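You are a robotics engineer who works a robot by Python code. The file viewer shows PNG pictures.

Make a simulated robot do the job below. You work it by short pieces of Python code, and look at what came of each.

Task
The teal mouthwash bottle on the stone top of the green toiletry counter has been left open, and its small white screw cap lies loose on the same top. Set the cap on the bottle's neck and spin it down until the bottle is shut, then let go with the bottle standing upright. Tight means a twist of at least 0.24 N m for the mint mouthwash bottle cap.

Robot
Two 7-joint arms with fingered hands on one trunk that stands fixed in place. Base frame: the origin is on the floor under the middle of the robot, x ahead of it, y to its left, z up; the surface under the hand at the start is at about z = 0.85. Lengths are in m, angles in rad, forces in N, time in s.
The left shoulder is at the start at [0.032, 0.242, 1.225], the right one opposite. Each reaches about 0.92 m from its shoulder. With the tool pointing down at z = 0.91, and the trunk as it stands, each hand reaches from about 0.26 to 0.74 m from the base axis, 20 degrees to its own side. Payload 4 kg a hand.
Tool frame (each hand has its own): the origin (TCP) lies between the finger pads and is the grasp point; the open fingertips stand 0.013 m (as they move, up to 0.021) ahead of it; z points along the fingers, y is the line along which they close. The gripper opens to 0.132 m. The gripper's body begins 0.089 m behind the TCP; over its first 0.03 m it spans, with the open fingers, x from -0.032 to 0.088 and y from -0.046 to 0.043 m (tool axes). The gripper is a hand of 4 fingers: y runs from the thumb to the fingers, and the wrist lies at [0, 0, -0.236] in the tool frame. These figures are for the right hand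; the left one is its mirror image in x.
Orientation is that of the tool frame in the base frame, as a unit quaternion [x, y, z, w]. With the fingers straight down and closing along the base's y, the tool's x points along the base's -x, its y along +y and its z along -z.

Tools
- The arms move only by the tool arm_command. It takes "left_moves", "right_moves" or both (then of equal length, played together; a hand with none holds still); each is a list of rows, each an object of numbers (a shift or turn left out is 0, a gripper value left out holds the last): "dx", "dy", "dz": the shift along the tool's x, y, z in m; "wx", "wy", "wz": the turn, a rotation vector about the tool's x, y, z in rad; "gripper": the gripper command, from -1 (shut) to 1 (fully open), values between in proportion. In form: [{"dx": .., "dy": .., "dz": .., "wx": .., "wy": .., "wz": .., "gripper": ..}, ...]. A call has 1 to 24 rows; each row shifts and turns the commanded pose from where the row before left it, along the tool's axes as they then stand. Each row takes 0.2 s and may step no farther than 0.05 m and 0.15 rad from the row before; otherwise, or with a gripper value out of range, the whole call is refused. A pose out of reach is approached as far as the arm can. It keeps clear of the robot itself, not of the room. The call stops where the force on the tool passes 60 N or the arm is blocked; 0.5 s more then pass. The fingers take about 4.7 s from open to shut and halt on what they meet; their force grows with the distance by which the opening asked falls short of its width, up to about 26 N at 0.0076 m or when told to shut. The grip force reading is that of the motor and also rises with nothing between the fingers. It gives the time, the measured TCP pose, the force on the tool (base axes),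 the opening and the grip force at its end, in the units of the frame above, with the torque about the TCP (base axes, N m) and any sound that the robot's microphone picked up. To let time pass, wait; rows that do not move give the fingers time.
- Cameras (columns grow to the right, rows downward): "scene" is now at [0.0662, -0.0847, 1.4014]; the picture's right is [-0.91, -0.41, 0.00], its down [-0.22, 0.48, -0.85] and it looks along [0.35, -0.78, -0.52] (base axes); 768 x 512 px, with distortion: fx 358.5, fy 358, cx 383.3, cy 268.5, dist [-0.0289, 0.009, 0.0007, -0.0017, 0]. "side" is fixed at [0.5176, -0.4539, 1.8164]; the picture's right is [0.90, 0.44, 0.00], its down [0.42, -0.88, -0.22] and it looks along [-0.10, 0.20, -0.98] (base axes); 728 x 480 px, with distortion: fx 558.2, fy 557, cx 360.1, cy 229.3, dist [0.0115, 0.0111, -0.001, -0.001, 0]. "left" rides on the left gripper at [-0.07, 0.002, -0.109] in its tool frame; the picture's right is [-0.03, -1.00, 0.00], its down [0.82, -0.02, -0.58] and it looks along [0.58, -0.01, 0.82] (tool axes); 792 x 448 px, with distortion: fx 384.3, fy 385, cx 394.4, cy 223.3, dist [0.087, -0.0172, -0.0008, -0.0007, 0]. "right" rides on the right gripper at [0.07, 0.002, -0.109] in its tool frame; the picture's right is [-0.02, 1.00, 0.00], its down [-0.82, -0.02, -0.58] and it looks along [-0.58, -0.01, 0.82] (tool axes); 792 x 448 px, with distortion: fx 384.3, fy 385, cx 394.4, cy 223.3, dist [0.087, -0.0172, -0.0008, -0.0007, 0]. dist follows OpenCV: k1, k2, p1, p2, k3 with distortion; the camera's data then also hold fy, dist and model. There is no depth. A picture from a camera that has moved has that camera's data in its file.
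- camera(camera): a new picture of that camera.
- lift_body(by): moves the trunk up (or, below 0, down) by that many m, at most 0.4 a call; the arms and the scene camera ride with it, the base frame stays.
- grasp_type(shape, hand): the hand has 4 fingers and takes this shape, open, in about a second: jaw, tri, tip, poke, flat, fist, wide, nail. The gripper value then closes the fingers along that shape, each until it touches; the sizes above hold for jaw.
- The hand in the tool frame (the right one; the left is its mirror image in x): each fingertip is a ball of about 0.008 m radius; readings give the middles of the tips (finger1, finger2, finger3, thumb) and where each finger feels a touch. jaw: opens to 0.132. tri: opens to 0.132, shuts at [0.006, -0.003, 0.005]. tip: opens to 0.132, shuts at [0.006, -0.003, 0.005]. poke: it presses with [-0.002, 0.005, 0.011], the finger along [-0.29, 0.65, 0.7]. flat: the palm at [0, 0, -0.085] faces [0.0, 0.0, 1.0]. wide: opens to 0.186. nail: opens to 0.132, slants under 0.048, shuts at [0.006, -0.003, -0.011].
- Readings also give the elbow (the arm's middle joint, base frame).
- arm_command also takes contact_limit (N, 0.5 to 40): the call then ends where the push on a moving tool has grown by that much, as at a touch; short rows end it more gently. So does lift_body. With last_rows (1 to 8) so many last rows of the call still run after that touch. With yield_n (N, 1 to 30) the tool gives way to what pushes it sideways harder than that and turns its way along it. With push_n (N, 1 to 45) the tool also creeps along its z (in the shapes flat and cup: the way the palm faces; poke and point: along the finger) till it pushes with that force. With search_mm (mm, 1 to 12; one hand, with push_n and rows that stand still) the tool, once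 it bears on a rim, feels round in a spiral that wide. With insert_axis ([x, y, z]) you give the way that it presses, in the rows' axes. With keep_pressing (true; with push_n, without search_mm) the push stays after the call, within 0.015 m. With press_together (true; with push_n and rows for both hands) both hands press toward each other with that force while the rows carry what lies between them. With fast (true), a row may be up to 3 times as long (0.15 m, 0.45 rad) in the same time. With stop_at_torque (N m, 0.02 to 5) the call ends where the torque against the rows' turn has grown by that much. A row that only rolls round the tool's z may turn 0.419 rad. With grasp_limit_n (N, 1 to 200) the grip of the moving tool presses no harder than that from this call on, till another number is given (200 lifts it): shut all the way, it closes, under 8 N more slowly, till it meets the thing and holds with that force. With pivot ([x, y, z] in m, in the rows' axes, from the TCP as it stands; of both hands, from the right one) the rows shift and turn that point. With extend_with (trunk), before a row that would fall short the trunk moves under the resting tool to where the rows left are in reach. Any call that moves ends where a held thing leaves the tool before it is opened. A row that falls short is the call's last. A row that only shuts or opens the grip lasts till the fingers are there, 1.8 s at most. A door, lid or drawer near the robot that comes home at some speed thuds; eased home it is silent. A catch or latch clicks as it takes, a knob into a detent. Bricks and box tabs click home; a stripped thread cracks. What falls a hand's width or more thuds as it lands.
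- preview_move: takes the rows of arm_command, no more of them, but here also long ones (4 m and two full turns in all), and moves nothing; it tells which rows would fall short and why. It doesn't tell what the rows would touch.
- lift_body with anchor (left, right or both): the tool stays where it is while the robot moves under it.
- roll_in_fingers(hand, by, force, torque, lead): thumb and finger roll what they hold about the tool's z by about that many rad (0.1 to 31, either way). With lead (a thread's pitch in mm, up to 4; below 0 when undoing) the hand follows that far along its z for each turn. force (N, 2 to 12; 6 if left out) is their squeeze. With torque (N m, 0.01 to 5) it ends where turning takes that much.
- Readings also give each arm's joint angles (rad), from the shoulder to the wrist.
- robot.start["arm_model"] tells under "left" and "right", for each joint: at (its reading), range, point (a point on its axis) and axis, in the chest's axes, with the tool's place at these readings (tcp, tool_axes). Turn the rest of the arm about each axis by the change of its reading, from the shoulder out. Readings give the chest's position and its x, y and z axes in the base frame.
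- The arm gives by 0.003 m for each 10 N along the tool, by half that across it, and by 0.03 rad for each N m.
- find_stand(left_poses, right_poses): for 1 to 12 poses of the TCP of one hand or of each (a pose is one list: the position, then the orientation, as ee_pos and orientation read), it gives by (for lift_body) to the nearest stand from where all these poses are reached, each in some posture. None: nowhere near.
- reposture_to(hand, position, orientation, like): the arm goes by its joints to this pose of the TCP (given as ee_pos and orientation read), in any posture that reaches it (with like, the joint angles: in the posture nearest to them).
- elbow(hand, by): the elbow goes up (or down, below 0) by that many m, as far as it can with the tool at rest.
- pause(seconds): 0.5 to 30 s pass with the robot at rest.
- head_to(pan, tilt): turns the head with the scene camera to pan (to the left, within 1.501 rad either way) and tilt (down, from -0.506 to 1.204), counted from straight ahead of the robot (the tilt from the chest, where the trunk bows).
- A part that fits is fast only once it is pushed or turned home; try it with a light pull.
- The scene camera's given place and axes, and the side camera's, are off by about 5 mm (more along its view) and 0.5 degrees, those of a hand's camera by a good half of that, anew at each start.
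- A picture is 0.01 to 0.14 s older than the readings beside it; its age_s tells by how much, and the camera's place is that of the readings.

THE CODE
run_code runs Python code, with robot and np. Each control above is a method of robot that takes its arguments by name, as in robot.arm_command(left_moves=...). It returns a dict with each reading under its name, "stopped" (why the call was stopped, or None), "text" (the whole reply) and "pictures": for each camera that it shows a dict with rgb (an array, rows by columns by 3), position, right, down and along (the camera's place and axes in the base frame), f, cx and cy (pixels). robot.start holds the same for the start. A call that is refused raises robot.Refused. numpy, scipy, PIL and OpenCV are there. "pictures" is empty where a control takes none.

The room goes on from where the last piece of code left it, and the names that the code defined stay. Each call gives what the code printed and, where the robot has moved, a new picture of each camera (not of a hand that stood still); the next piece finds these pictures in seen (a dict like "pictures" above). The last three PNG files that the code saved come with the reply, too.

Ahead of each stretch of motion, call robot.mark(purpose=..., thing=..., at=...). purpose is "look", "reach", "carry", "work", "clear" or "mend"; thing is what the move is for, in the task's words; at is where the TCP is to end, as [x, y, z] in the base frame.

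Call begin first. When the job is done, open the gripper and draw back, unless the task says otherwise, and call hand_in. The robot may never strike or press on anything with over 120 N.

Request:
begin()

```text
The code runs in /workdir/runs/start0.
clock: 0.0
left_ee_pos: [0.4697, -0.0367, 1.1706]
left_orientation: [-0.001, 1.0, -0.001, -0.001]
left_force: [-0.8, -0.3, 0.4]
left_wrist_torque: [0.04, 0.0, -0.03]
left_width: 0.1317
left_grasp_force: 0.1
left_shape: jaw
left_fingertips: [[-0.0183, 0.0738, 0.0054], [0.0175, 0.0743, 0.0052], [0.0179, -0.0747, 0.0052], [-0.0184, -0.0735, 0.0064]]
left_joint angles: [1.855, 0.143, -1.353, 1.45, -1.36, 1.843, -0.209]
left_elbow: [0.3762, 0.2609, 1.3159]
right_ee_pos: [0.4139, -0.4916, 1.2219]
right_orientation: [0.002, 1.0, 0.0, 0.0]
right_force: [-1.3, 0.6, 0.4]
right_wrist_torque: [0.01, -0.01, 0.01]
right_width: 0.132
right_grasp_force: 0.1
right_shape: jaw
right_fingertips: [[0.0179, 0.0732, 0.0046], [-0.0186, 0.0732, 0.0042], [-0.017, -0.0742, 0.005], [0.0171, -0.0742, 0.0048]]
right_joint angles: [-0.052, 2.276, 0.126, 1.627, -0.871, 1.531, 1.695]
right_elbow: [0.0855, -0.51, 1.453]
trunk travel left (down, up): [-0.452, 0.304]
chest position: [0.0133, 0.0003, 1.2239]
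chest axes: [[0.9989, 0.0, -0.0474], [0.0, 1.0, 0.0001], [0.0474, -0.0001, 0.9989]]
head pan, tilt: [-1.148, 0.552]
at 0 s; pictures: scene, right, left, side
```

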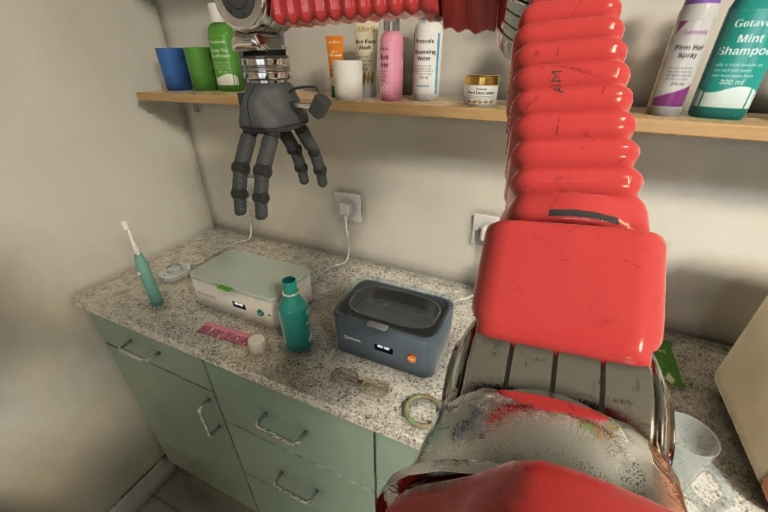

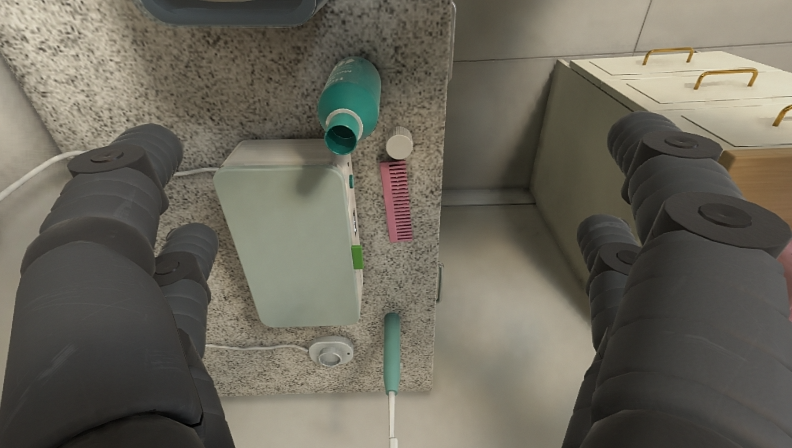

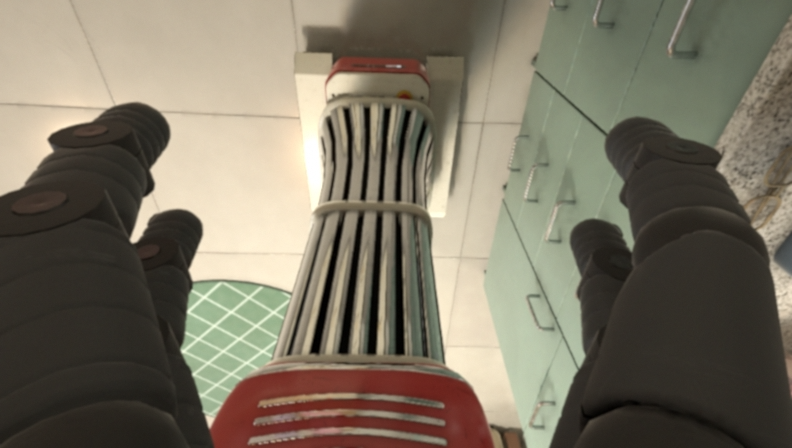

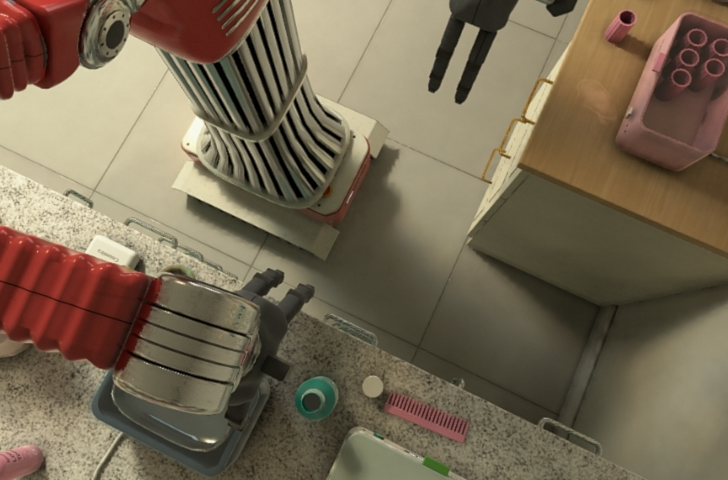

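```python
import cv2, json
from PIL import Image
S=robot.start
print(S.keys())
for k,v in S['pictures'].items():
    print(k,{a:(b if a!='rgb' else b.shape) for a,b in v.items()})
print(json.dumps(S['arm_model'],default=str))
def crop(p,box,s,name):
    im=Image.fromarray(p['rgb']).crop(box); im=im.resize((im.width*s,im.height*s),Image.BICUBIC); im.save(name)
P=S['pictures']
crop(P['scene'],(220,260,340,370),8,'a.png')
crop(P['right'],(300,45,430,180),7,'b.png')
crop(P['side'],(280,355,410,440),8,'c.png')
```

```text
dict_keys(['stopped', 'text', 'clock', 'left_ee_pos', 'left_orientation', 'left_force', 'left_wrist_torque', 'left_width', 'left_grasp_force', 'left_shape', 'left_fingertips', 'left_joint angles', 'left_elbow', 'right_ee_pos', 'right_orientation', 'right_force', 'right_wrist_torque', 'right_width', 'right_grasp_force', 'right_shape', 'right_fingertips', 'right_joint angles', 'right_elbow', 'trunk travel left (down, up)', 'chest position', 'chest axes', 'head pan, tilt', 'pictures', 'arm_model'])
scene {'position': array([ 0.0662, -0.0847,  1.4014]), 'right': array([-9.119e-01, -4.104e-01,  7.000e-04]), 'down': array([-0.2157,  0.4779, -0.8515]), 'along': array([ 0.3491, -0.7767, -0.5243]), 'f': 358.5, 'cx': 383.3, 'cy': 268.5, 'fy': 358.0, 'dist': array([-0.0289,  0.009 ,  0.0007, -0.0017,  0.    ]), 'model': 'radial', 'age_s': 0.038, 'rgb': (512, 768, 3)}
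right {'position': array([ 0.3443, -0.4891,  1.3309]), 'right': array([ 2.790e-02,  9.997e-01, -2.000e-04]), 'down': array([ 0.817 , -0.0227,  0.5762]), 'along': array([ 0.576 , -0.0162, -0.8173]), 'f': 384.3, 'cx': 394.4, 'cy': 223.3, 'fy': 385.0, 'dist': array([ 0.087 , -0.0172, -0.0008, -0.0007,  0.    ]), 'model': 'radial', 'age_s': 0.039, 'rgb': (448, 792, 3)}
left {'position': array([ 0.5403, -0.0341,  1.2792]), 'right': array([ 2.410e-02, -9.997e-01,  1.000e-04]), 'down': array([-0.8157, -0.0196,  0.5782]), 'along': array([-0.578 , -0.014 , -0.8159]), 'f': 384.3, 'cx': 394.4, 'cy': 223.3, 'fy': 385.0, 'dist': array([ 0.087 , -0.0172, -0.0008, -0.0007,  0.    ]), 'model': 'radial', 'age_s': 0.043, 'rgb': (448, 792, 3)}
side {'position': array([ 0.5176, -0.4539,  1.8164]), 'right': array([0.9003, 0.4352, 0.    ]), 'down': array([ 0.4244, -0.8779, -0.2219]), 'along': array([-0.0966,  0.1998, -0.9751]), 'f': 558.2, 'cx': 360.1, 'cy': 229.3, 'fy': 557.0, 'dist': array([ 0.0115,  0.0111, -0.001 , -0.001 ,  0.    ]), 'model': 'radial', 'age_s': 0.036, 'rgb': (480, 728, 3)}
{"left": {"at": [1.85494, 0.14382, -1.35333, 1.45107, -1.35909, 1.84254, -0.20874], "range": [[-1.15192, 2.96706], [-0.40143, 2.56563], [-2.56563, 2.56563], [0.03491, 2.51327], [-2.86234, 2.86234], [-2.00713, 2.00713], [-3.00197, 3.00197]], "point": [[0.019, 0.1705, 0.0015], [0.019, 0.2425, 0.0015], [0.1197, 0.2577, 0.031], [0.3571, 0.2633, 0.1074], [0.4054, 0.1729, 0.144], [0.4468, -0.0363, 0.2057], [0.4494, -0.0363, 0.1507]], "axis": [[0.0, -1.0, 0.0001], [-0.281, 0.0001, 0.9597], [-0.9498, -0.1434, -0.2781], [0.3041, -0.2135, -0.9284], [-0.1866, 0.9423, -0.2778], [0.9772, 0.2071, 0.0461], [-0.0472, 0.0003, 0.9989]], "slides": [false, false, false, false, false, false, false], "tcp": [0.458, -0.0364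, -0.0304], "tool_axes": [[-0.9989, 0.0001, -0.0472], [0.0001, 1.0, -0.0003], [0.0472, -0.0003, -0.9989]]}, "right": {"at": [-0.05253, 2.27626, 0.12549, 1.6263, -0.87057, 1.53118, 1.69541], "range": [[-1.15192, 2.96706], [-0.40143, 2.56563], [-2.56563, 2.56563], [0.03491, 2.51327], [-2.86234, 2.86234], [-2.00713, 2.00713], [-3.00197, 3.00197]], "point": [[0.019, -0.1704, 0.0015], [0.019, -0.2423, 0.0015], [0.0225, -0.3231, 0.0702], [0.0615, -0.509, 0.2318], [0.1679, -0.5194, 0.2527], [0.3882, -0.4921, 0.2544], [0.3908, -0.4921, 0.1995]], "axis": [[0.0, -1.0, 0.0001], [-0.9987, 0.0, 0.0517], [0.0335, -0.7613, 0.6476], [-0.0859, 0.6433, 0.7607], [0.9923, 0.1232, 0.0079], [-0.1232, 0.9924, -0.0061], [0.0479, -0.0002, -0.9989]], "slides": [false, false, false, false, false, false, false], "tcp": [0.3995, -0.4921, 0.0183], "tool_axes": [[-0.9989, 0.001, -0.0479], [0.001, 1.0, -0.0001], [0.0479, -0.0002, -0.9989]]}}
at 0 s; pictures: a.png, b.png, c.png
```

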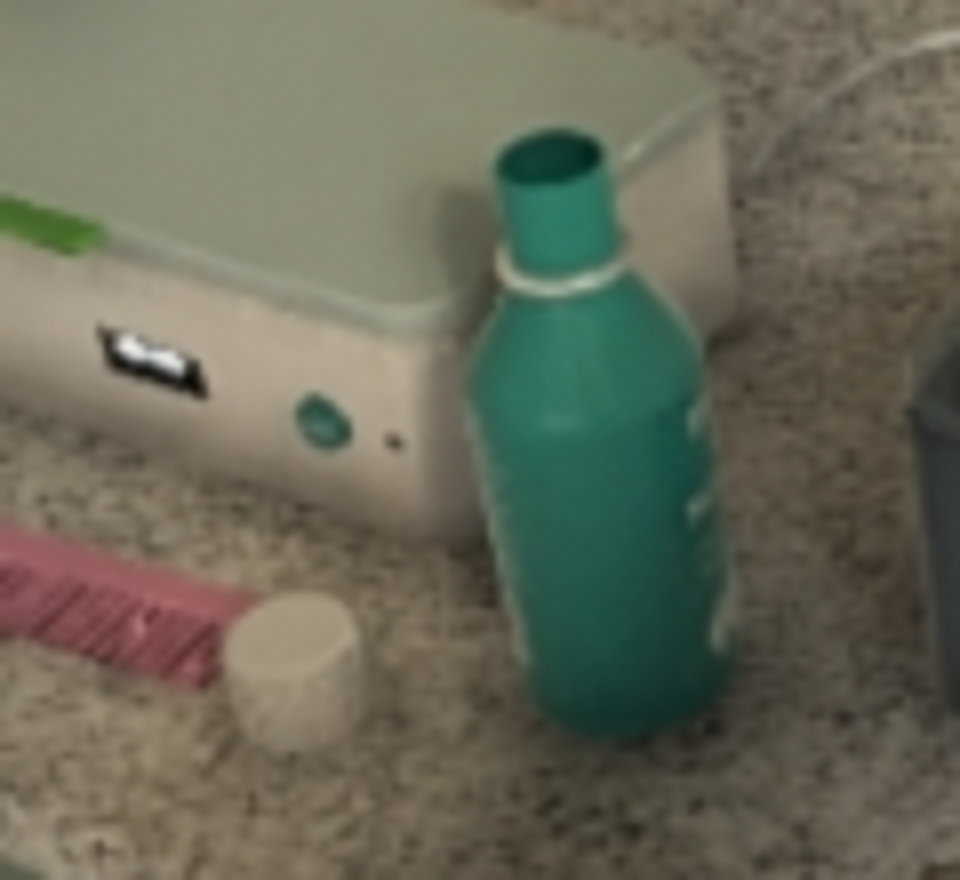

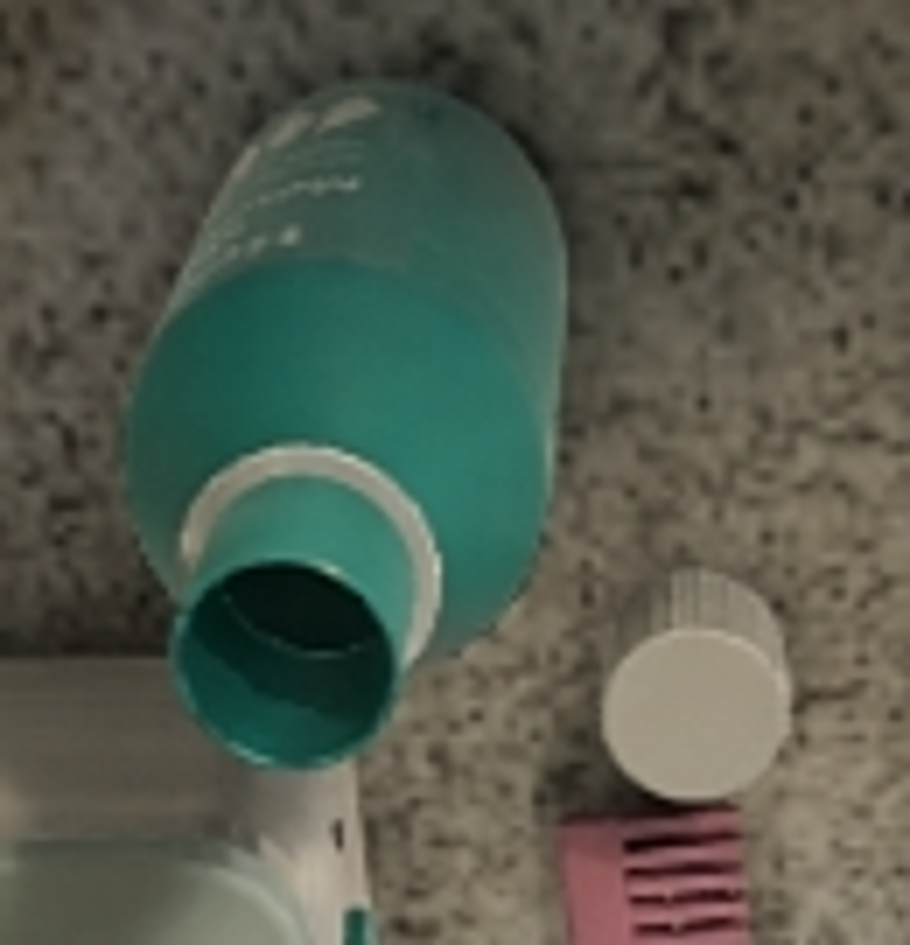

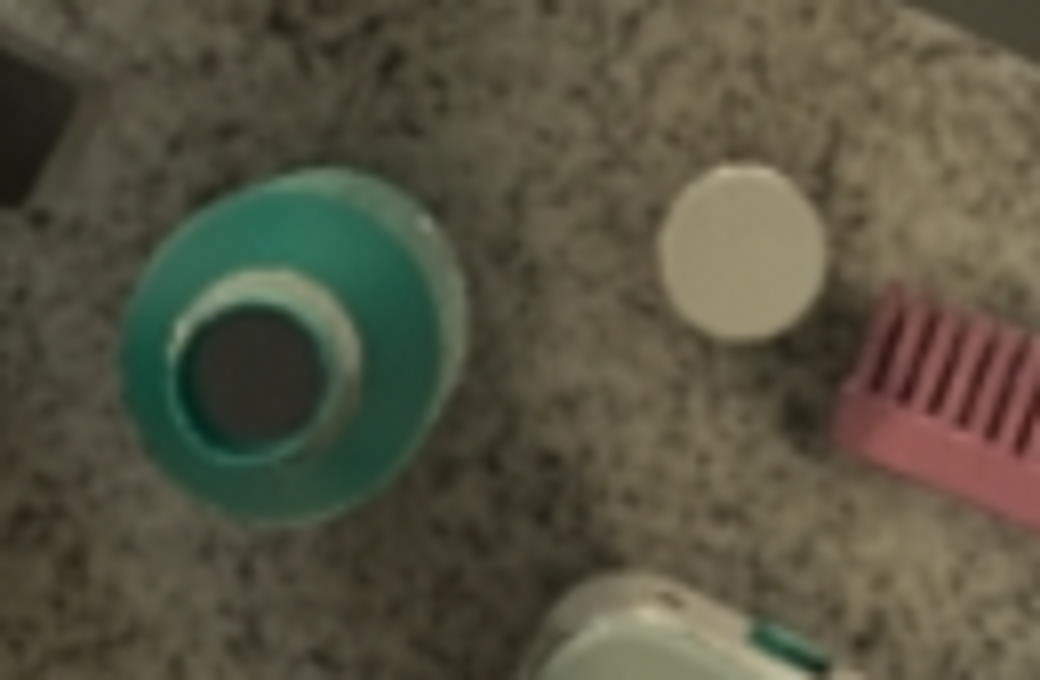

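```python
from scipy.spatial.transform import Rotation as Rot
from scipy.optimize import least_squares
np.set_printoptions(precision=4,suppress=True)
def K(p): return np.array([[p['f'],0,p['cx']],[0,p.get('fy',p['f']),p['cy']],[0,0,1.]])
def RM(p): return np.array([p['right'],p['down'],p['along']])
def ray(p,u,v):
    n=cv2.undistortPoints(np.array([[[u,v]]],float),K(p),np.array(p['dist'],float))[0,0]
    d=RM(p).T@np.array([n[0],n[1],1]); return np.array(p['position']),d/np.linalg.norm(d)
def proj(p,X):
    X=np.atleast_2d(X); c=(X-p['position'])@RM(p).T
    return cv2.projectPoints(c,np.zeros(3),np.zeros(3),K(p),np.array(p['dist'],float))[0][:,0]
def tri(rs):
    A=np.zeros((3,3));b=np.zeros(3)
    for o,d in rs:
        M=np.eye(3)-np.outer(d,d);A+=M;b+=M@o
    X=np.linalg.solve(A,b)
    return X,[np.linalg.norm(np.cross(X-o,d)) for o,d in rs]
def onz(p,u,v,z):
    o,d=ray(p,u,v); return o+d*(z-o[2])/d[2]
def uc(box,s,x,y): return box[0]+(x+.5)/s-.5,box[1]+(y+.5)/s-.5
A=lambda x,y: ray(P['scene'],*uc((220,260),8,x,y))
B=lambda x,y: ray(P['right'],*uc((300,45),7,x,y))
C=lambda x,y: ray(P['side'],*uc((280,355),8,x,y))
for n,rs in dict(mouth=[A(550,157),B(286,664),C(252,381)],cap=[A(291,635),B(696,715),C(743,254)]).items():
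    print(n,tri(rs)); print(tri(rs[:2]),tri(rs[1:]),tri(rs[::2]))
# counter points
print('comb corners',tri([A(203,685),B(738,806),C(893,290)]), tri([ray(P['scene'],196,331),ray(P['right'],412,240),ray(P['side'],468,422)]))
for n,(u,v) in dict(capL=(603,715),capR=(790,715)).items(): print(n,onz(P['right'],*uc((300,45),7,u,v),0.88))
for n,(u,v) in dict(capL=(659,254),capR=(827,254)).items(): print(n,onz(P['side'],*uc((280,355),8,u,v),0.88))
```

```text
mouth (array([ 0.4797, -0.5412,  1.0133]), [np.float64(0.0042507250393772015), np.float64(0.002268761914293048), np.float64(0.004667768419888507)])
(array([ 0.4744, -0.5396,  1.0185]), [np.float64(0.0011051250432343369), np.float64(0.0011051250432342007)]) (array([ 0.4832, -0.5413,  1.    ]), [np.float64(0.000793361998916762), np.float64(0.0007933619989169185)]) (array([ 0.4809, -0.5421,  1.0136]), [np.float64(0.004273401315758978), np.float64(0.004273401315758755)])
cap (array([ 0.5519, -0.4909,  0.8706]), [np.float64(0.0050542959002662854), np.float64(0.0031513190189318852), np.float64(0.005437237289046569)])
(array([ 0.5445, -0.4896,  0.8783]), [np.float64(0.0012555806733125854), np.float64(0.0012555806733124011)]) (array([ 0.5576, -0.4891,  0.8516]), [np.float64(0.00012834063701140544), np.float64(0.00012834063701145642)]) (array([ 0.5536, -0.4923,  0.8702]), [np.float64(0.004937322965209262), np.float64(0.004937322965209227)])
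comb corners (array([ 0.5835, -0.4841,  0.8451]), [np.float64(0.005656830409720087), np.float64(0.004532041162239021), np.float64(0.005987933176732579)]) (array([ 0.7207, -0.474 ,  0.8457]), [np.float64(0.005259190092490396), np.float64(0.002597140304792256), np.float64(0.004202699762843417)])
capL [ 0.5445 -0.5056  0.88  ]
capR [ 0.5454 -0.4721  0.88  ]
capL [ 0.5411 -0.4956  0.88  ]
capR [ 0.5717 -0.4808  0.88  ]
at 0 s; pictures: none, as the robot has not moved
```

```python
def frame(z,y):
    z=np.array(z,float);z/=np.linalg.norm(z);y=np.array(y,float);y-=z*(y@z);y/=np.linalg.norm(y)
    return np.column_stack([np.cross(y,z),y,z])
def q(R): return [float(a) for a in Rot.from_matrix(R).as_quat()]
def sideR(az,pitch,flip=1):
    a=np.radians(az);p=np.radians(pitch)
    z=[np.cos(a)*np.cos(p),np.sin(a)*np.cos(p),-np.sin(p)]
    return frame(z,flip*np.array([-np.sin(a),np.cos(a),0]))
for az in(-50,-60,-70,-80):
  for pitch in (0,15,30):
    for flip in (1,-1):
        r=robot.find_stand(left_poses=[[0.477,-0.54,0.92]+q(sideR(az,pitch,flip))])
        print(az,pitch,flip,r['text'][:200].replace('\n',' | '))
def ortho(p,z,x0=0.2,x1=0.9,y0=-0.8,y1=-0.35,res=0.001):
    xs=np.arange(x0,x1,res);ys=np.arange(y1,y0,-res)
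    X,Y=np.meshgrid(xs,ys);uv=proj(p,np.c_[X.ravel(),Y.ravel(),np.full(X.size,z)]).astype(np.float32)
    return cv2.remap(p['rgb'],uv[:,0].reshape(X.shape),uv[:,1].reshape(X.shape),cv2.INTER_CUBIC)
for n,k in zip('abc',('scene','right','side')): Image.fromarray(ortho(P[k],0.85,res=0.0007)).save(n+'.png')
```

```text
-50 0 1 by: None
-50 0 -1 by: None
-50 15 1 by: None
-50 15 -1 by: None
-50 30 1 by: None
-50 30 -1 by: None
-60 0 1 by: None
-60 0 -1 by: None
-60 15 1 by: None
-60 15 -1 by: None
-60 30 1 by: None
-60 30 -1 by: None
-70 0 1 by: None
-70 0 -1 by: None
-70 15 1 by: None
-70 15 -1 by: None
-70 30 1 by: None
-70 30 -1 by: None
-80 0 1 by: None
-80 0 -1 by: None
-80 15 1 by: None
-80 15 -1 by: None
-80 30 1 by: None
-80 30 -1 by: None
at 0 s; pictures: scene, side, a.png, b.png, c.png
```

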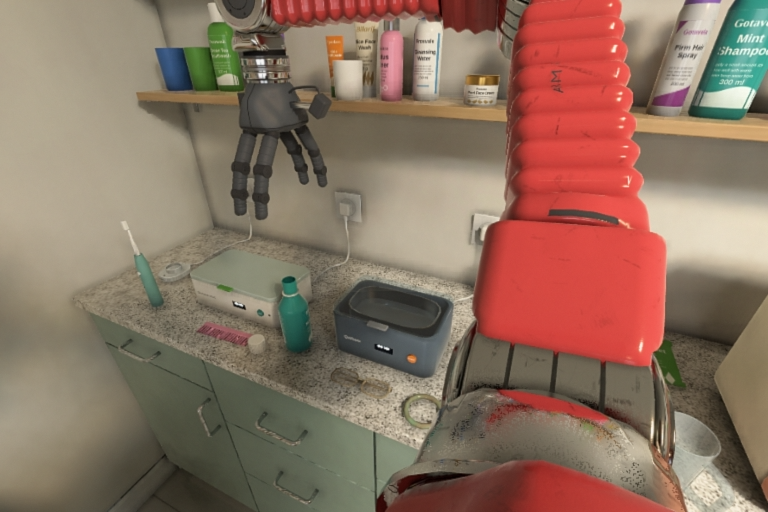

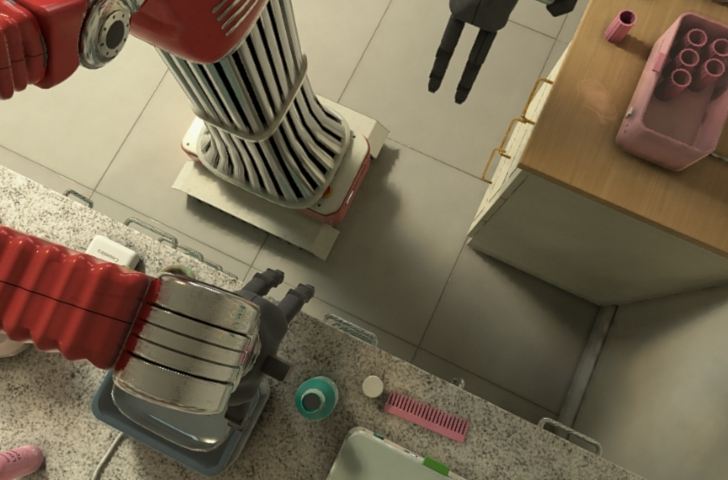

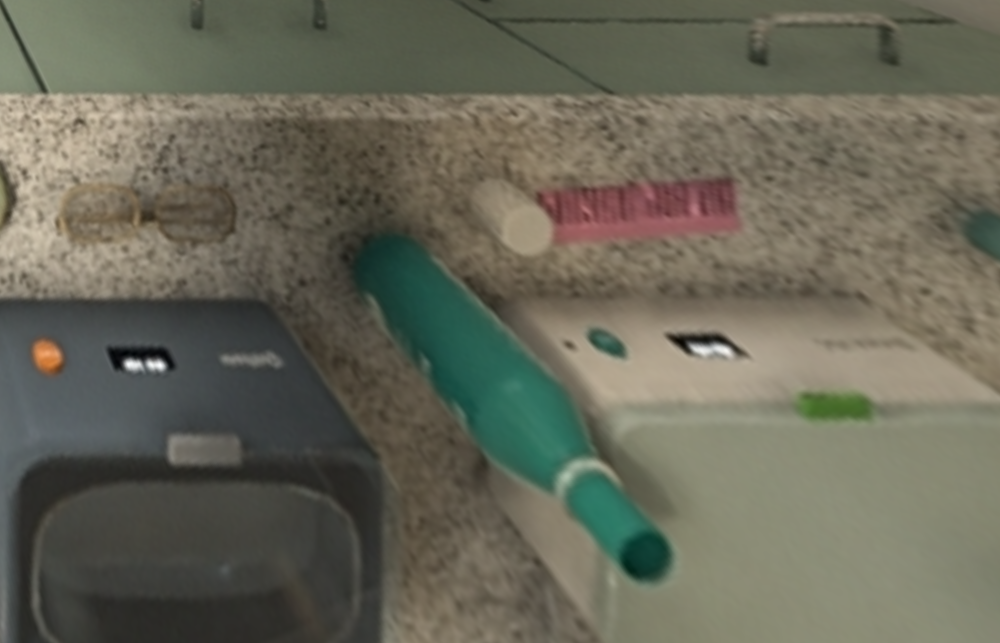

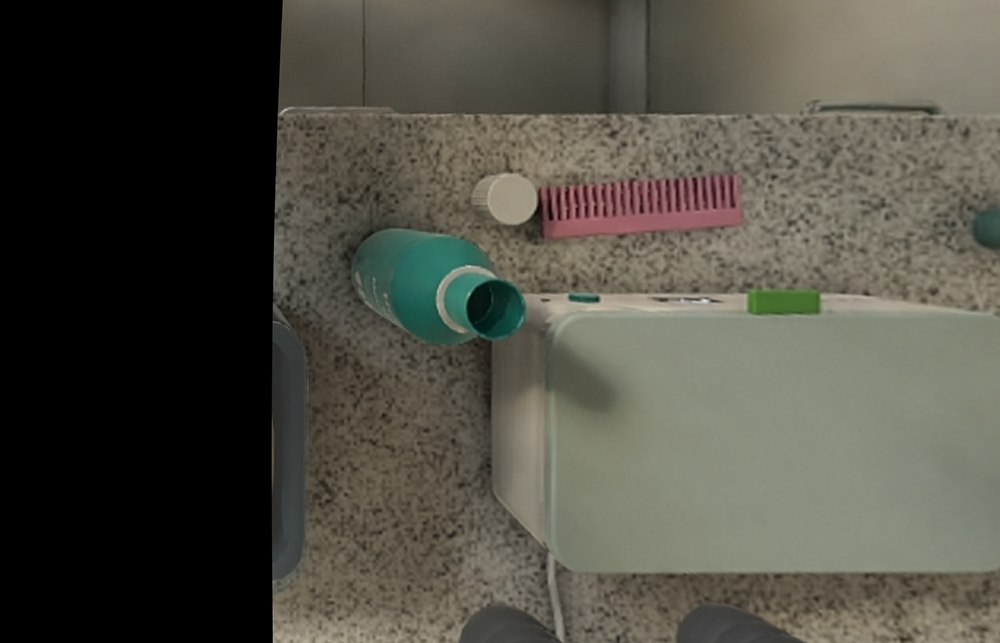

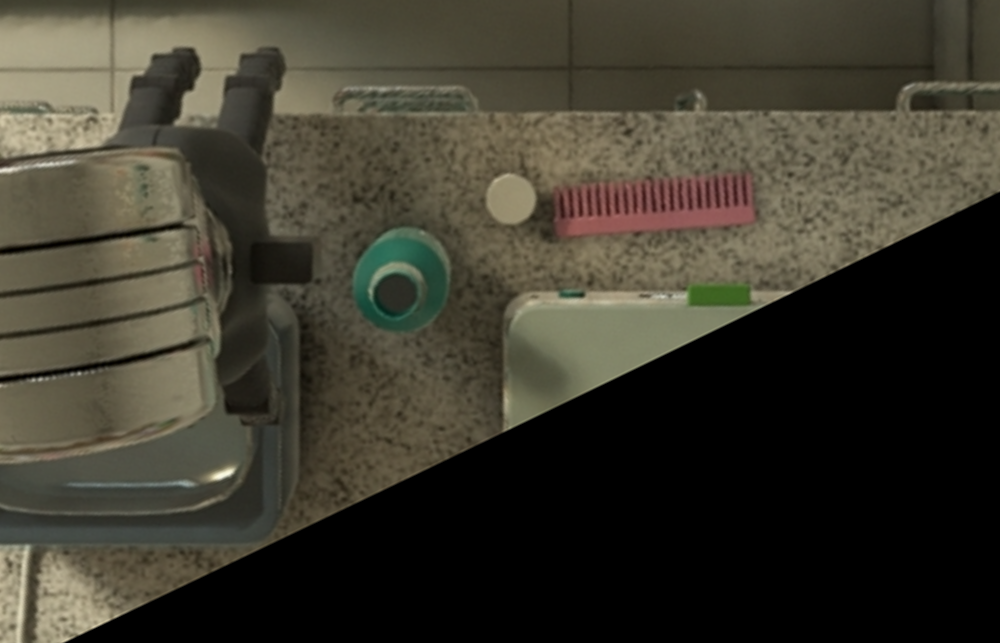

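```python
def downR(az):
    a=np.radians(az); x=np.array([np.cos(a),np.sin(a),0]); z=np.array([0,0,-1.]); return np.column_stack([x,np.cross(z,x),z])
def pose(r,h='right'): return np.array(r[h+'_ee_pos'],float),Rot.from_quat(r[h+'_orientation']).as_matrix()
def azof(R): return np.degrees(np.arctan2(R[1,0],R[0,0]))
def rows_from(p0,R0,wps):
    rows=[];p,R=p0,R0
    for w in wps:
        d=R.T@(w[0]-p); rv=Rot.from_matrix(R.T@w[1]).as_rotvec()
        row=dict(dx=d[0],dy=d[1],dz=d[2],wx=rv[0],wy=rv[1],wz=rv[2]); row={k:float(v) for k,v in row.items()}
        if len(w)>2 and w[2] is not None: row['gripper']=float(w[2])
        rows.append(row);p,R=w[0],w[1]
    return rows
def g_of(w): return 2*w/0.132-1
def show(r,h='right'):
    print('stopped:',r['stopped'])
    for l in r['text'].split('\n'):
        if not l.startswith('left' if h=='right' else 'zzz') and not l.startswith(('head','chest axes','trunk')): print(l)
print('wall',onz(P['scene'],215,228,0.85),onz(P['scene'],450,284,0.85))
print('box top corner',tri([ray(P['scene'],*uc((220,260),8,400,305)),ray(P['right'],340,170),ray(P['side'],355,433)]))
p0,R0=pose(S)
p1=np.array([0.547,-0.489,1.05]); N=28
wps=[]
for i in range(1,N+1):
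    t=i/N; s=t*t*(3-2*t)
    p=p0+(p1-p0)*np.array([s,s,0.5*s+0.5*t*t])
    wps.append((p,downR(180+230*t),g_of(0.132+(0.046-0.132)*min(1,t*1.4))))
rows=rows_from(p0,R0,wps)
pv=rows_from(p0,R0,wps[1::2]+[(np.array([0.547,-0.489,0.87]),downR(50)),(np.array([0.547,-0.489,1.05]),downR(50)),(np.array([0.477,-0.54,1.05]),downR(80)),(np.array([0.477,-0.54,1.01]),downR(80))]+[(np.array([0.477,-0.54,1.01]),downR(80-k*60)) for k in range(1,6)])
print(robot.preview_move(right_moves=pv)['text'])
```

```text
wall [ 1.1021 -0.9068  0.85  ] [ 0.233  -0.9028  0.85  ]
box top corner (array([ 0.5549, -0.5597,  0.9316]), [np.float64(0.0037371632413031267), np.float64(0.005636113426766054), np.float64(0.0050071879210520105)])
every row is in reach
right fingertips at the last pose, as now bent (base frame): [[0.51, -0.472, 1.007], [0.537, -0.495, 1.007], [0.443, -0.609, 1.007], [0.415, -0.586, 1.007]]
at 0 s; pictures: scene, side
```

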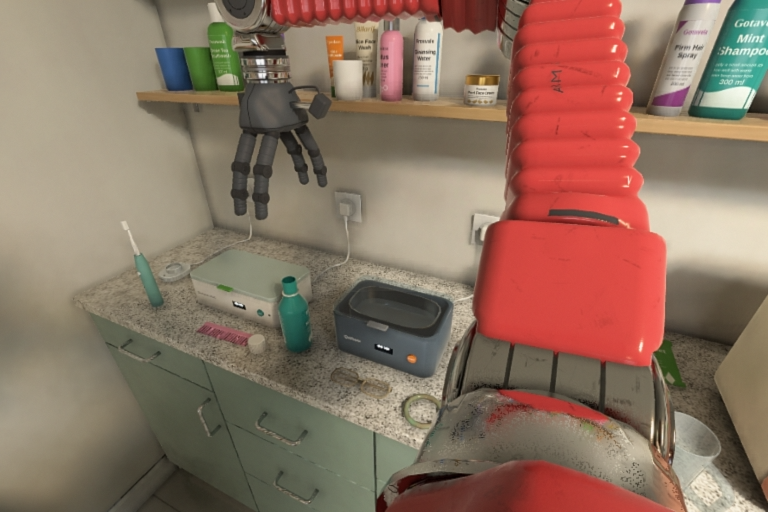

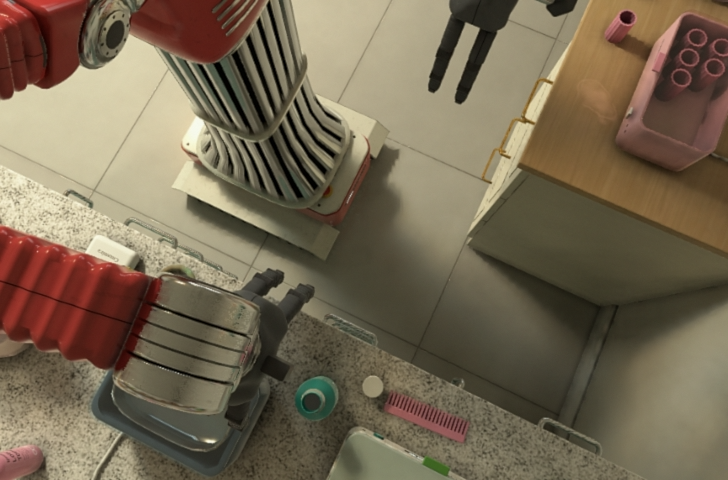

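```python
views=[(P['right'],S)]
robot.mark(purpose='reach',thing='small white screw cap',at=[0.547,-0.489,0.87])
r=robot.arm_command(right_moves=rows[:14]); show(r)
def snap(r):
    p=r['pictures'].get('right') if r.get('pictures') else None
    c=robot.camera(camera='right'); p=c['pictures']['right']
    views.append((p,r)); return p
print(list(r['pictures'].keys()))
if not r['stopped']:
    Image.fromarray(snap(r)['rgb']).save('a.png')
    r=robot.arm_command(right_moves=rows[14:]); show(r); snap(r)
```

```text
stopped: None
clock: 3.9
right_ee_pos: [0.4807, -0.4904, 1.1576]
right_orientation: [0.843, -0.538, -0.002, -0.001]
right_force: [0.3, 0.4, 0.4]
right_wrist_torque: [0.04, 0.01, 0.02]
right_width: 0.0711
right_grasp_force: 0.0
right_shape: jaw
right_fingertips: [[0.0173, 0.0444, 0.0057], [-0.0183, 0.0438, 0.005], [-0.0177, -0.044, 0.005], [0.0181, -0.0447, 0.0048]]
right_joint angles: [-0.45, 2.152, 0.496, 1.499, -1.061, 1.536, -0.234]
right_elbow: [0.1565, -0.5312, 1.3922]
right joints allow a turn about the tool's z of: [3.491, -2.793]
chest position: [0.0132, 0.0004, 1.2236]
[]
stopped: None
clock: 7.1
right_ee_pos: [0.547, -0.49, 1.0512]
right_orientation: [0.905, 0.424, -0.002, 0.002]
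right_force: [-0.6, 0.6, 0.0]
right_wrist_torque: [0.01, -0.01, 0.0]
right_width: 0.046
right_grasp_force: 0.0
right_shape: jaw
right_fingertips: [[0.0176, 0.0307, 0.0055], [-0.0185, 0.0315, 0.0047], [-0.0191, -0.0318, 0.005], [0.0176, -0.0313, 0.0052]]
right_joint angles: [-0.885, 2.189, 0.726, 1.328, -1.152, 1.386, -2.267]
right_elbow: [0.223, -0.5156, 1.3386]
right joints allow a turn about the tool's z of: [5.585, -0.698]
chest position: [0.0129, 0.0008, 1.2234]
at 7 s; pictures: scene, right, side, a.png
```

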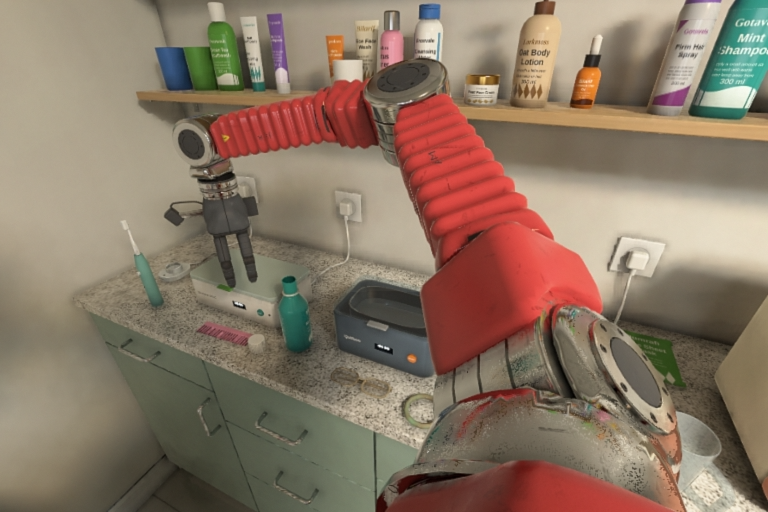

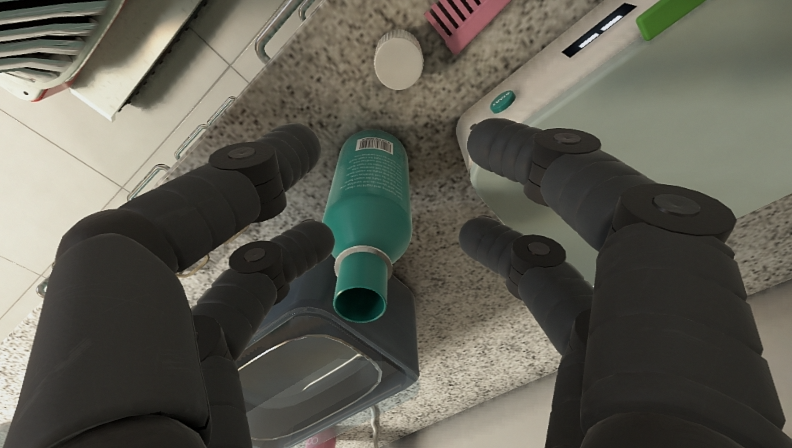

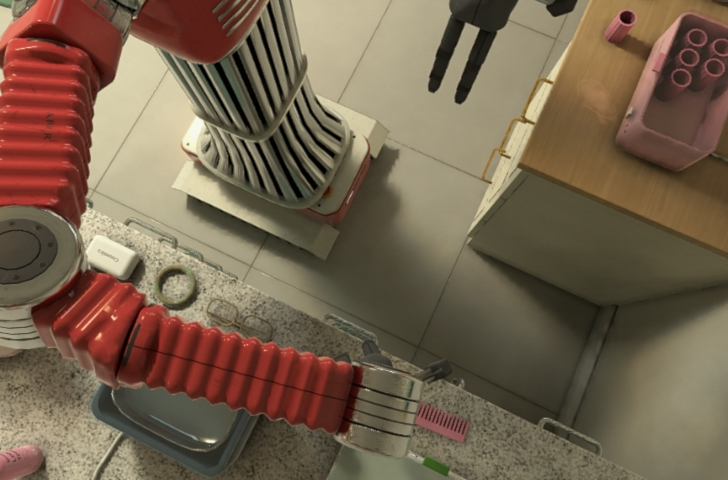

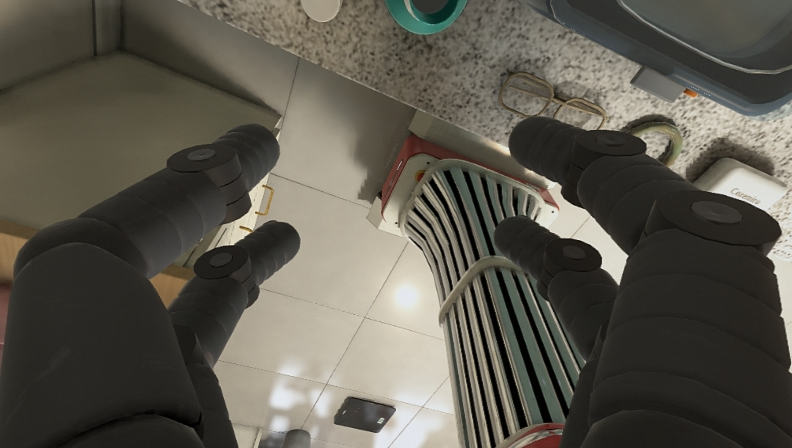

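```python
p=views[-1][0]; pT,RT=pose(r)
def tool_on_x(p,r,u,v,x):
    o,d=ray(p,u,v); pT,RT=pose(r); o=RT.T@(o-pT); d=RT.T@d; return o+d*(x-o[0])/d[0]
for uv in [(676,205),(568,139),(241,153),(737,225),(57,250)]: print(uv,tool_on_x(p,r,*uv,0.030),tool_on_x(p,r,*uv,0.018))
for uv in [(538,247),(258,254)]: print(uv,tool_on_x(p,r,*uv,-0.008))
for (pp,rr) in views:
    a,b=pose(rr); print(b.T@(pp['position']-a),(RM(pp)@b).ravel(), pp['position'],rr['right_ee_pos'],rr['right_orientation'])
print(proj(p,pT+np.array(r['right_fingertips'])@RT.T))
crop(seen['scene'],(140,100,330,370),4,'a.png')
crop(p,(350,15,450,105),9,'b.png')
crop(p,(310,225,420,335),8,'c.png')
```

```text
(676, 205) [ 0.03    0.0525 -0.0458] [ 0.018   0.0675 -0.0275]
(568, 139) [ 0.03    0.0446 -0.0143] [0.018  0.0572 0.0133]
(241, 153) [ 0.03   -0.0376 -0.0186] [ 0.018  -0.0492  0.0077]
(737, 225) [ 0.03    0.0584 -0.0523] [ 0.018   0.0751 -0.0359]
(57, 250) [ 0.03   -0.055  -0.0561] [ 0.018  -0.0717 -0.0408]
(538, 247) [-0.008   0.0456 -0.0106]
(258, 254) [-0.008  -0.0441 -0.0118]
[ 0.0696  0.0022 -0.109 ] [-0.0239  0.9998  0.0002 -0.8171 -0.0194 -0.5762 -0.5761 -0.0139  0.8173] [ 0.3443 -0.4891  1.3309] [0.4139, -0.4916, 1.2219] [0.002, 1.0, 0.0, 0.0]
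[ 0.0695  0.0019 -0.1091] [-0.0265  0.9996  0.0005 -0.8163 -0.0213 -0.5774 -0.5772 -0.0156  0.8166] [ 0.5085 -0.5546  1.2664] [0.4807, -0.4904, 1.1576] [0.843, -0.538, -0.002, -0.001]
[ 0.0708  0.0017 -0.108 ] [-0.0227  0.9997  0.0024 -0.8174 -0.0171 -0.5758 -0.5756 -0.015   0.8176] [ 0.5938 -0.4361  1.1588] [0.547, -0.49, 1.0512] [0.905, 0.424, -0.002, 0.002]
[[490.485  152.7136]
 [481.0353 243.8158]
 [311.2577 247.3565]
 [295.7047 156.9416]]
at 7 s; pictures: a.png, b.png, c.png
```

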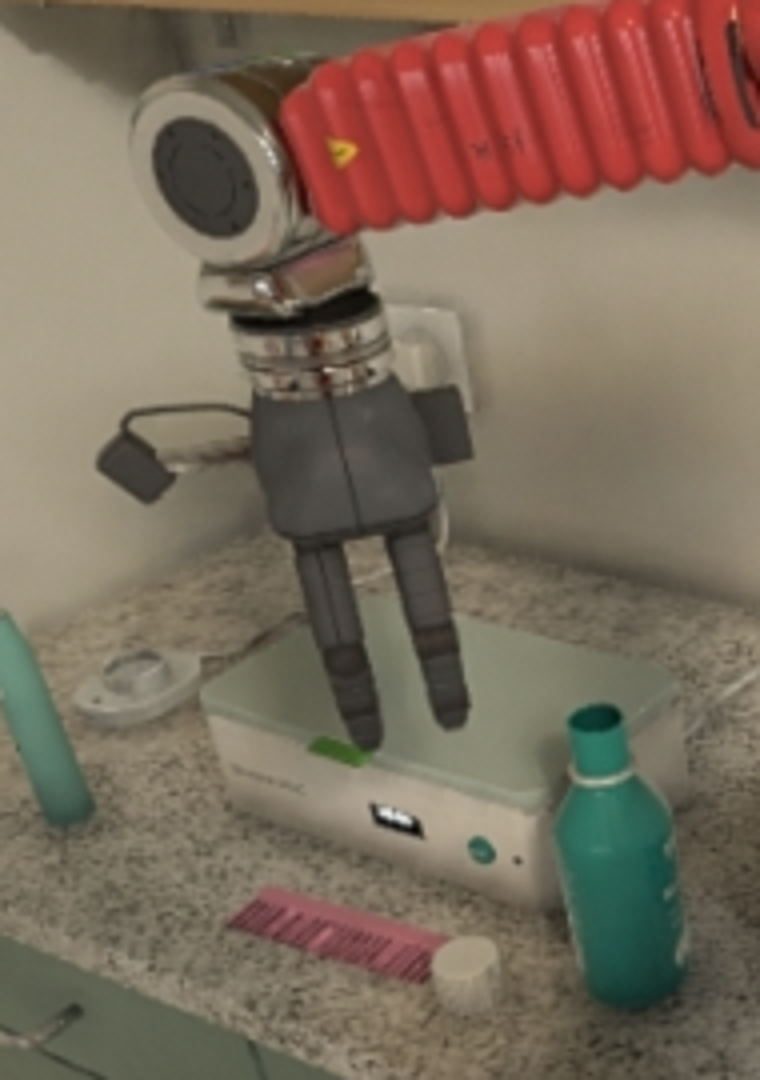

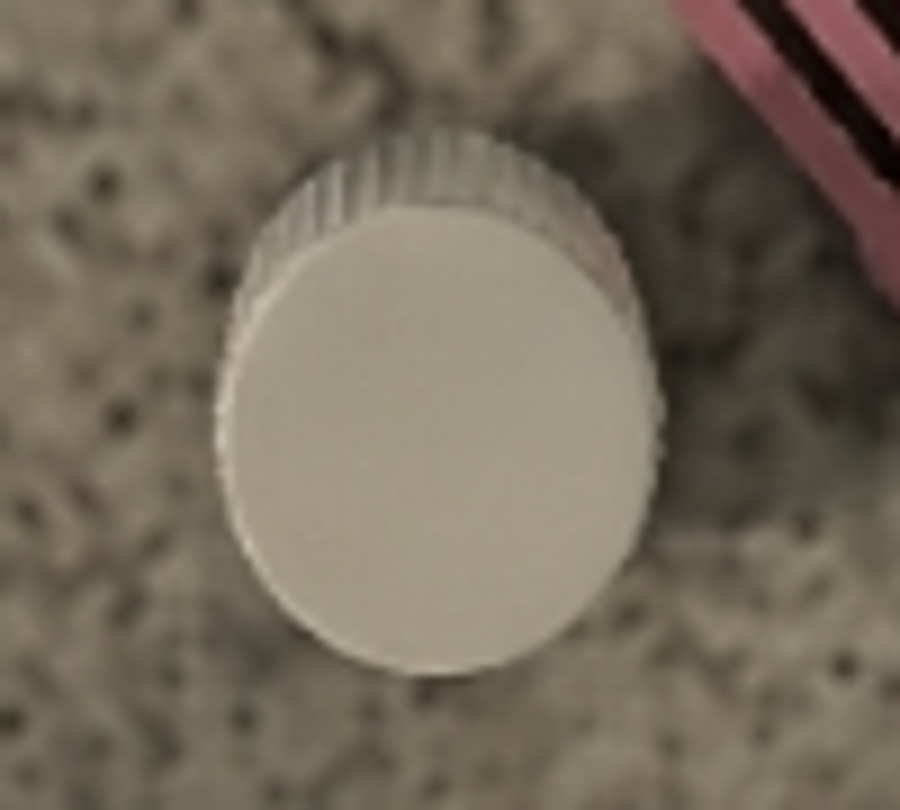

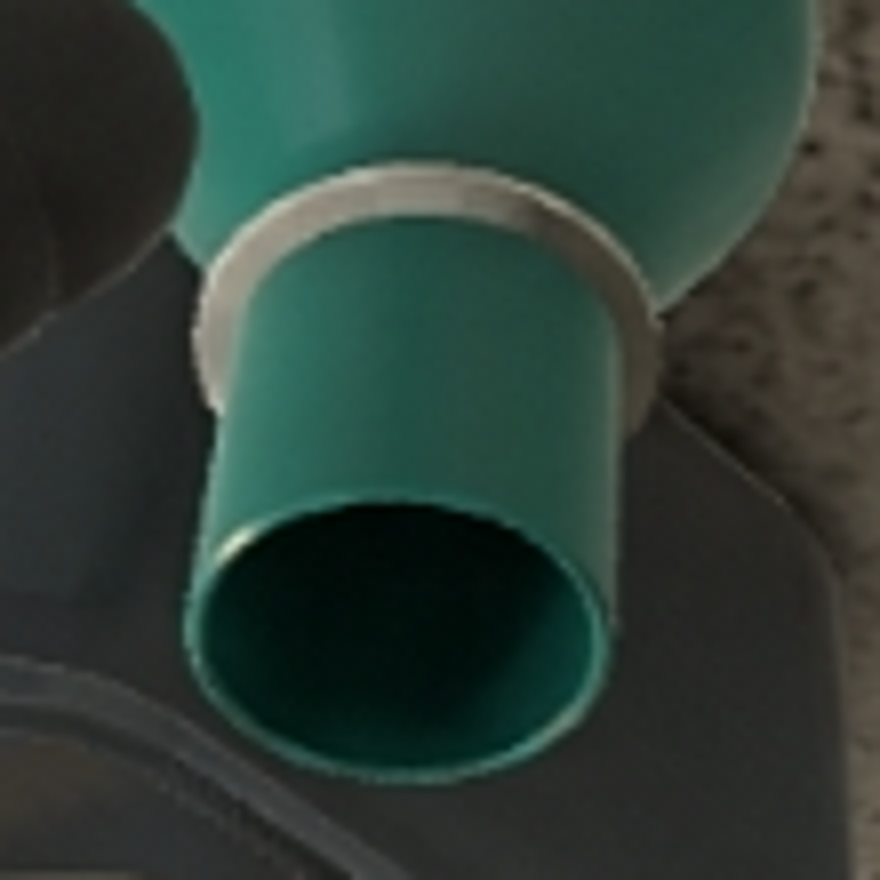

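```python
from scipy.ndimage import map_coordinates, gaussian_filter
al=np.array([-0.5768,-0.0147,0.8167]);al/=np.linalg.norm(al); ri=np.array([-0.0255,0.9997,0]);ri-=al*(ri@al);ri/=np.linalg.norm(ri)
MC=np.array([ri,np.cross(al,ri),al]); TC=np.array([0.070,0.0018,-0.1088])
def toolpose(p):
    R=Rot.from_matrix(RM(p).T@MC).as_matrix(); return p['position']-R@TC,R
def corr(p,e):
    t,R=toolpose(p); M=(R@Rot.from_rotvec(e[3:6]).as_matrix()@MC.T).T
    d=dict(p); d['position']=t+R@(TC+e[:3]); d['right'],d['down'],d['along']=M; return d
def corrfix(p,e):
    M=(Rot.from_rotvec(e[3:6]).as_matrix()@RM(p).T).T
    d=dict(p); d['position']=p['position']+e[:3]; d['right'],d['down'],d['along']=M; return d
for pp,rr in views:
    t,R=toolpose(pp); print(t,R[:,2],azof(R))
V=[v[0] for v in views]
def ell_edges(p,c,a,b,ang=0,span=1.6,th=None):
    img=p['rgb'].astype(float); out=[]
    ca,sa=np.cos(ang),np.sin(ang); Rm=np.array([[ca,-sa],[sa,ca]])
    for t in (np.radians(np.arange(0,360,8)) if th is None else np.radians(th)):
        pt=np.array(c)+Rm@[a*np.cos(t),b*np.sin(t)]; n=Rm@[np.cos(t)/a,np.sin(t)/b]; n/=np.linalg.norm(n)
        out.append(pt)
    return np.array(out)
def pts(box,s,L): return np.array([uc(box,s,*a) for a in L])
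obs=[] # (view,name,points)
obs.append((2,'cap',pts((350,15),9,[(435,204),(350,222),(275,283),(228,370),(218,440),(232,520),(285,610),(360,662),(437,676),(520,660),(590,610),(642,525),(657,440),(640,345),(590,272),(520,222)])))
obs.append((2,'capb',pts((350,15),9,[(435,126),(350,146),(285,196),(520,146),(585,198)])))
obs.append((2,'mouth',pts((310,225),8,[(184,630),(200,682),(250,738),(320,773),(410,785),(500,768),(570,724),(605,675),(613,635),(590,568),(520,512),(400,487),(300,505),(225,548)])))
obs.append((2,'ring',pts((310,225),8,[(415,213),(330,228),(270,266),(500,226),(570,262)])))
obs.append((0,'cap',pts((300,45),7,[(603,712),(620,660),(660,635),(700,629),(750,646),(782,685),(790,720),(772,768),(735,795),(695,801),(645,786),(612,750)])))
obs.append((0,'capb',pts((300,45),7,[(700,568),(740,580),(770,607)])))
obs.append((0,'mouth',pts((300,45),7,[(170,655),(183,708),(225,752),(290,771),(350,754),(390,712),(402,668),(385,612),(340,570),(280,556),(220,573),(183,612)])))
# texture matches on the counter
def orthog(p,x0,x1,y0,y1,res=0.0005):
    g=cv2.cvtColor(ortho(p,0.85,x0,x1,y0,y1,res),cv2.COLOR_RGB2GRAY).astype(np.float32)
    return gaussian_filter(g,1.5)-gaussian_filter(g,8)
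def matches(pa,pb,x0=0.25,x1=0.75,y0=-0.8,y1=-0.40,res=0.0005,h=24,sr=30,thr=0.7):
    a=orthog(pa,x0,x1,y0,y1);b=orthog(pb,x0,x1,y0,y1);out=[]
    for j in range(h+sr,a.shape[0]-h-sr,24):
        for i in range(h+sr,a.shape[1]-h-sr,24):
            X=np.array([x0+i*res,y1-j*res,0.85])
            if X[1]>-0.445: continue
            T=a[j-h:j+h+1,i-h:i+h+1]
            if T.std()<2: continue
            m=cv2.matchTemplate(b[j-h-sr:j+h+sr+1,i-h-sr:i+h+sr+1],T,cv2.TM_CCOEFF_NORMED)
            _,mx,_,(u,v)=cv2.minMaxLoc(m)
            if mx<thr or min(u,v)<1 or max(u,v)>2*sr-1: continue
            m2=m.copy(); m2[max(0,v-6):v+7,max(0,u-6):u+7]=-1
            if m2.max()>mx-0.25: continue
            du=0.5*(m[v,u-1]-m[v,u+1])/(m[v,u-1]-2*mx+m[v,u+1]); dv=0.5*(m[v-1,u]-m[v+1,u])/(m[v-1,u]-2*mx+m[v+1,u])
            Y=X+np.array([(u+du-sr)*res,-(v+dv-sr)*res,0])
            out.append((proj(pa,X)[0],proj(pb,Y)[0],X,Y-X,mx))
    return out
MM={}
for a,b in [(0,1),(0,2),(1,2)]:
    MM[a,b]=matches(V[a],V[b]); print(a,b,len(MM[a,b]),np.mean([m[3] for m in MM[a,b]],0) if MM[a,b] else None)
def onzs(p,uv,z):
    n=cv2.undistortPoints(np.array(uv,float).reshape(-1,1,2),K(p),np.array(p['dist'],float))[:,0]
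    d=np.c_[n,np.ones(len(n))]@RM(p); return p['position']+d*((z-p['position'][2])/d[:,2])[:,None]
def res(x):
    e=x[:6]; zc=x[6]; W=[corr(v,e) for v in V]; out=[e[:3]/0.003,e[3:]/0.005,[(zc-0.85)/0.005]]
    circ=dict(cap=(x[7:9],x[9],x[10]),capb=(x[7:9],zc,x[10]),mouth=(x[11:13],x[13],x[14]),ring=(x[11:13],x[15],x[14]))
    for v,n,uv in obs:
        c,z,rad=circ[n]; out.append((np.linalg.norm(onzs(W[v],uv,z)[:,:2]-c,axis=1)-rad)/0.0004)
    for (a,b),ms in MM.items():
        if ms: out.append((onzs(W[a],[m[0] for m in ms],zc)-onzs(W[b],[m[1] for m in ms],zc))[:,:2].ravel()/0.0005)
    return np.concatenate(out)
x0=np.r_[np.zeros(6),0.85,0.547,-0.489,0.877,0.017,0.477,-0.54,1.016,0.014,0.99]
sol=least_squares(res,x0,loss='soft_l1',x_scale=0.001); print(sol.x,np.sqrt(np.mean(sol.fun**2))); print(np.sqrt(np.diag(np.linalg.inv(sol.jac.T@sol.jac))))
```

```text
[ 0.4142 -0.4911  1.222 ] [-0.001  -0.0002 -1.    ] 179.86242228614012
[ 0.4805 -0.4898  1.1579] [-0.002   0.0044 -1.    ] -65.14696754768316
[ 0.5475 -0.4891  1.0503] [-0.0028 -0.0026 -1.    ] 50.36712997854159
0 1 53 [ 0.0037 -0.0021  0.    ]
0 2 120 [0.0057 0.002  0.    ]
1 2 29 [0.0005 0.0032 0.    ]
[ 0.0001  0.0007 -0.0046 -0.0013 -0.0048  0.0111  0.8509  0.5506 -0.4899
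  0.8784  0.017   0.4774 -0.5399  1.0218  0.0141  0.9945] 5.087520438745892
[0.0004 0.0003 0.0042 0.0006 0.0009 0.0015 0.0042 0.0001 0.0002 0.0042
 0.0001 0.0002 0.0002 0.0042 0.0001 0.0042]
at 7 s; pictures: none, as the robot has not moved
```

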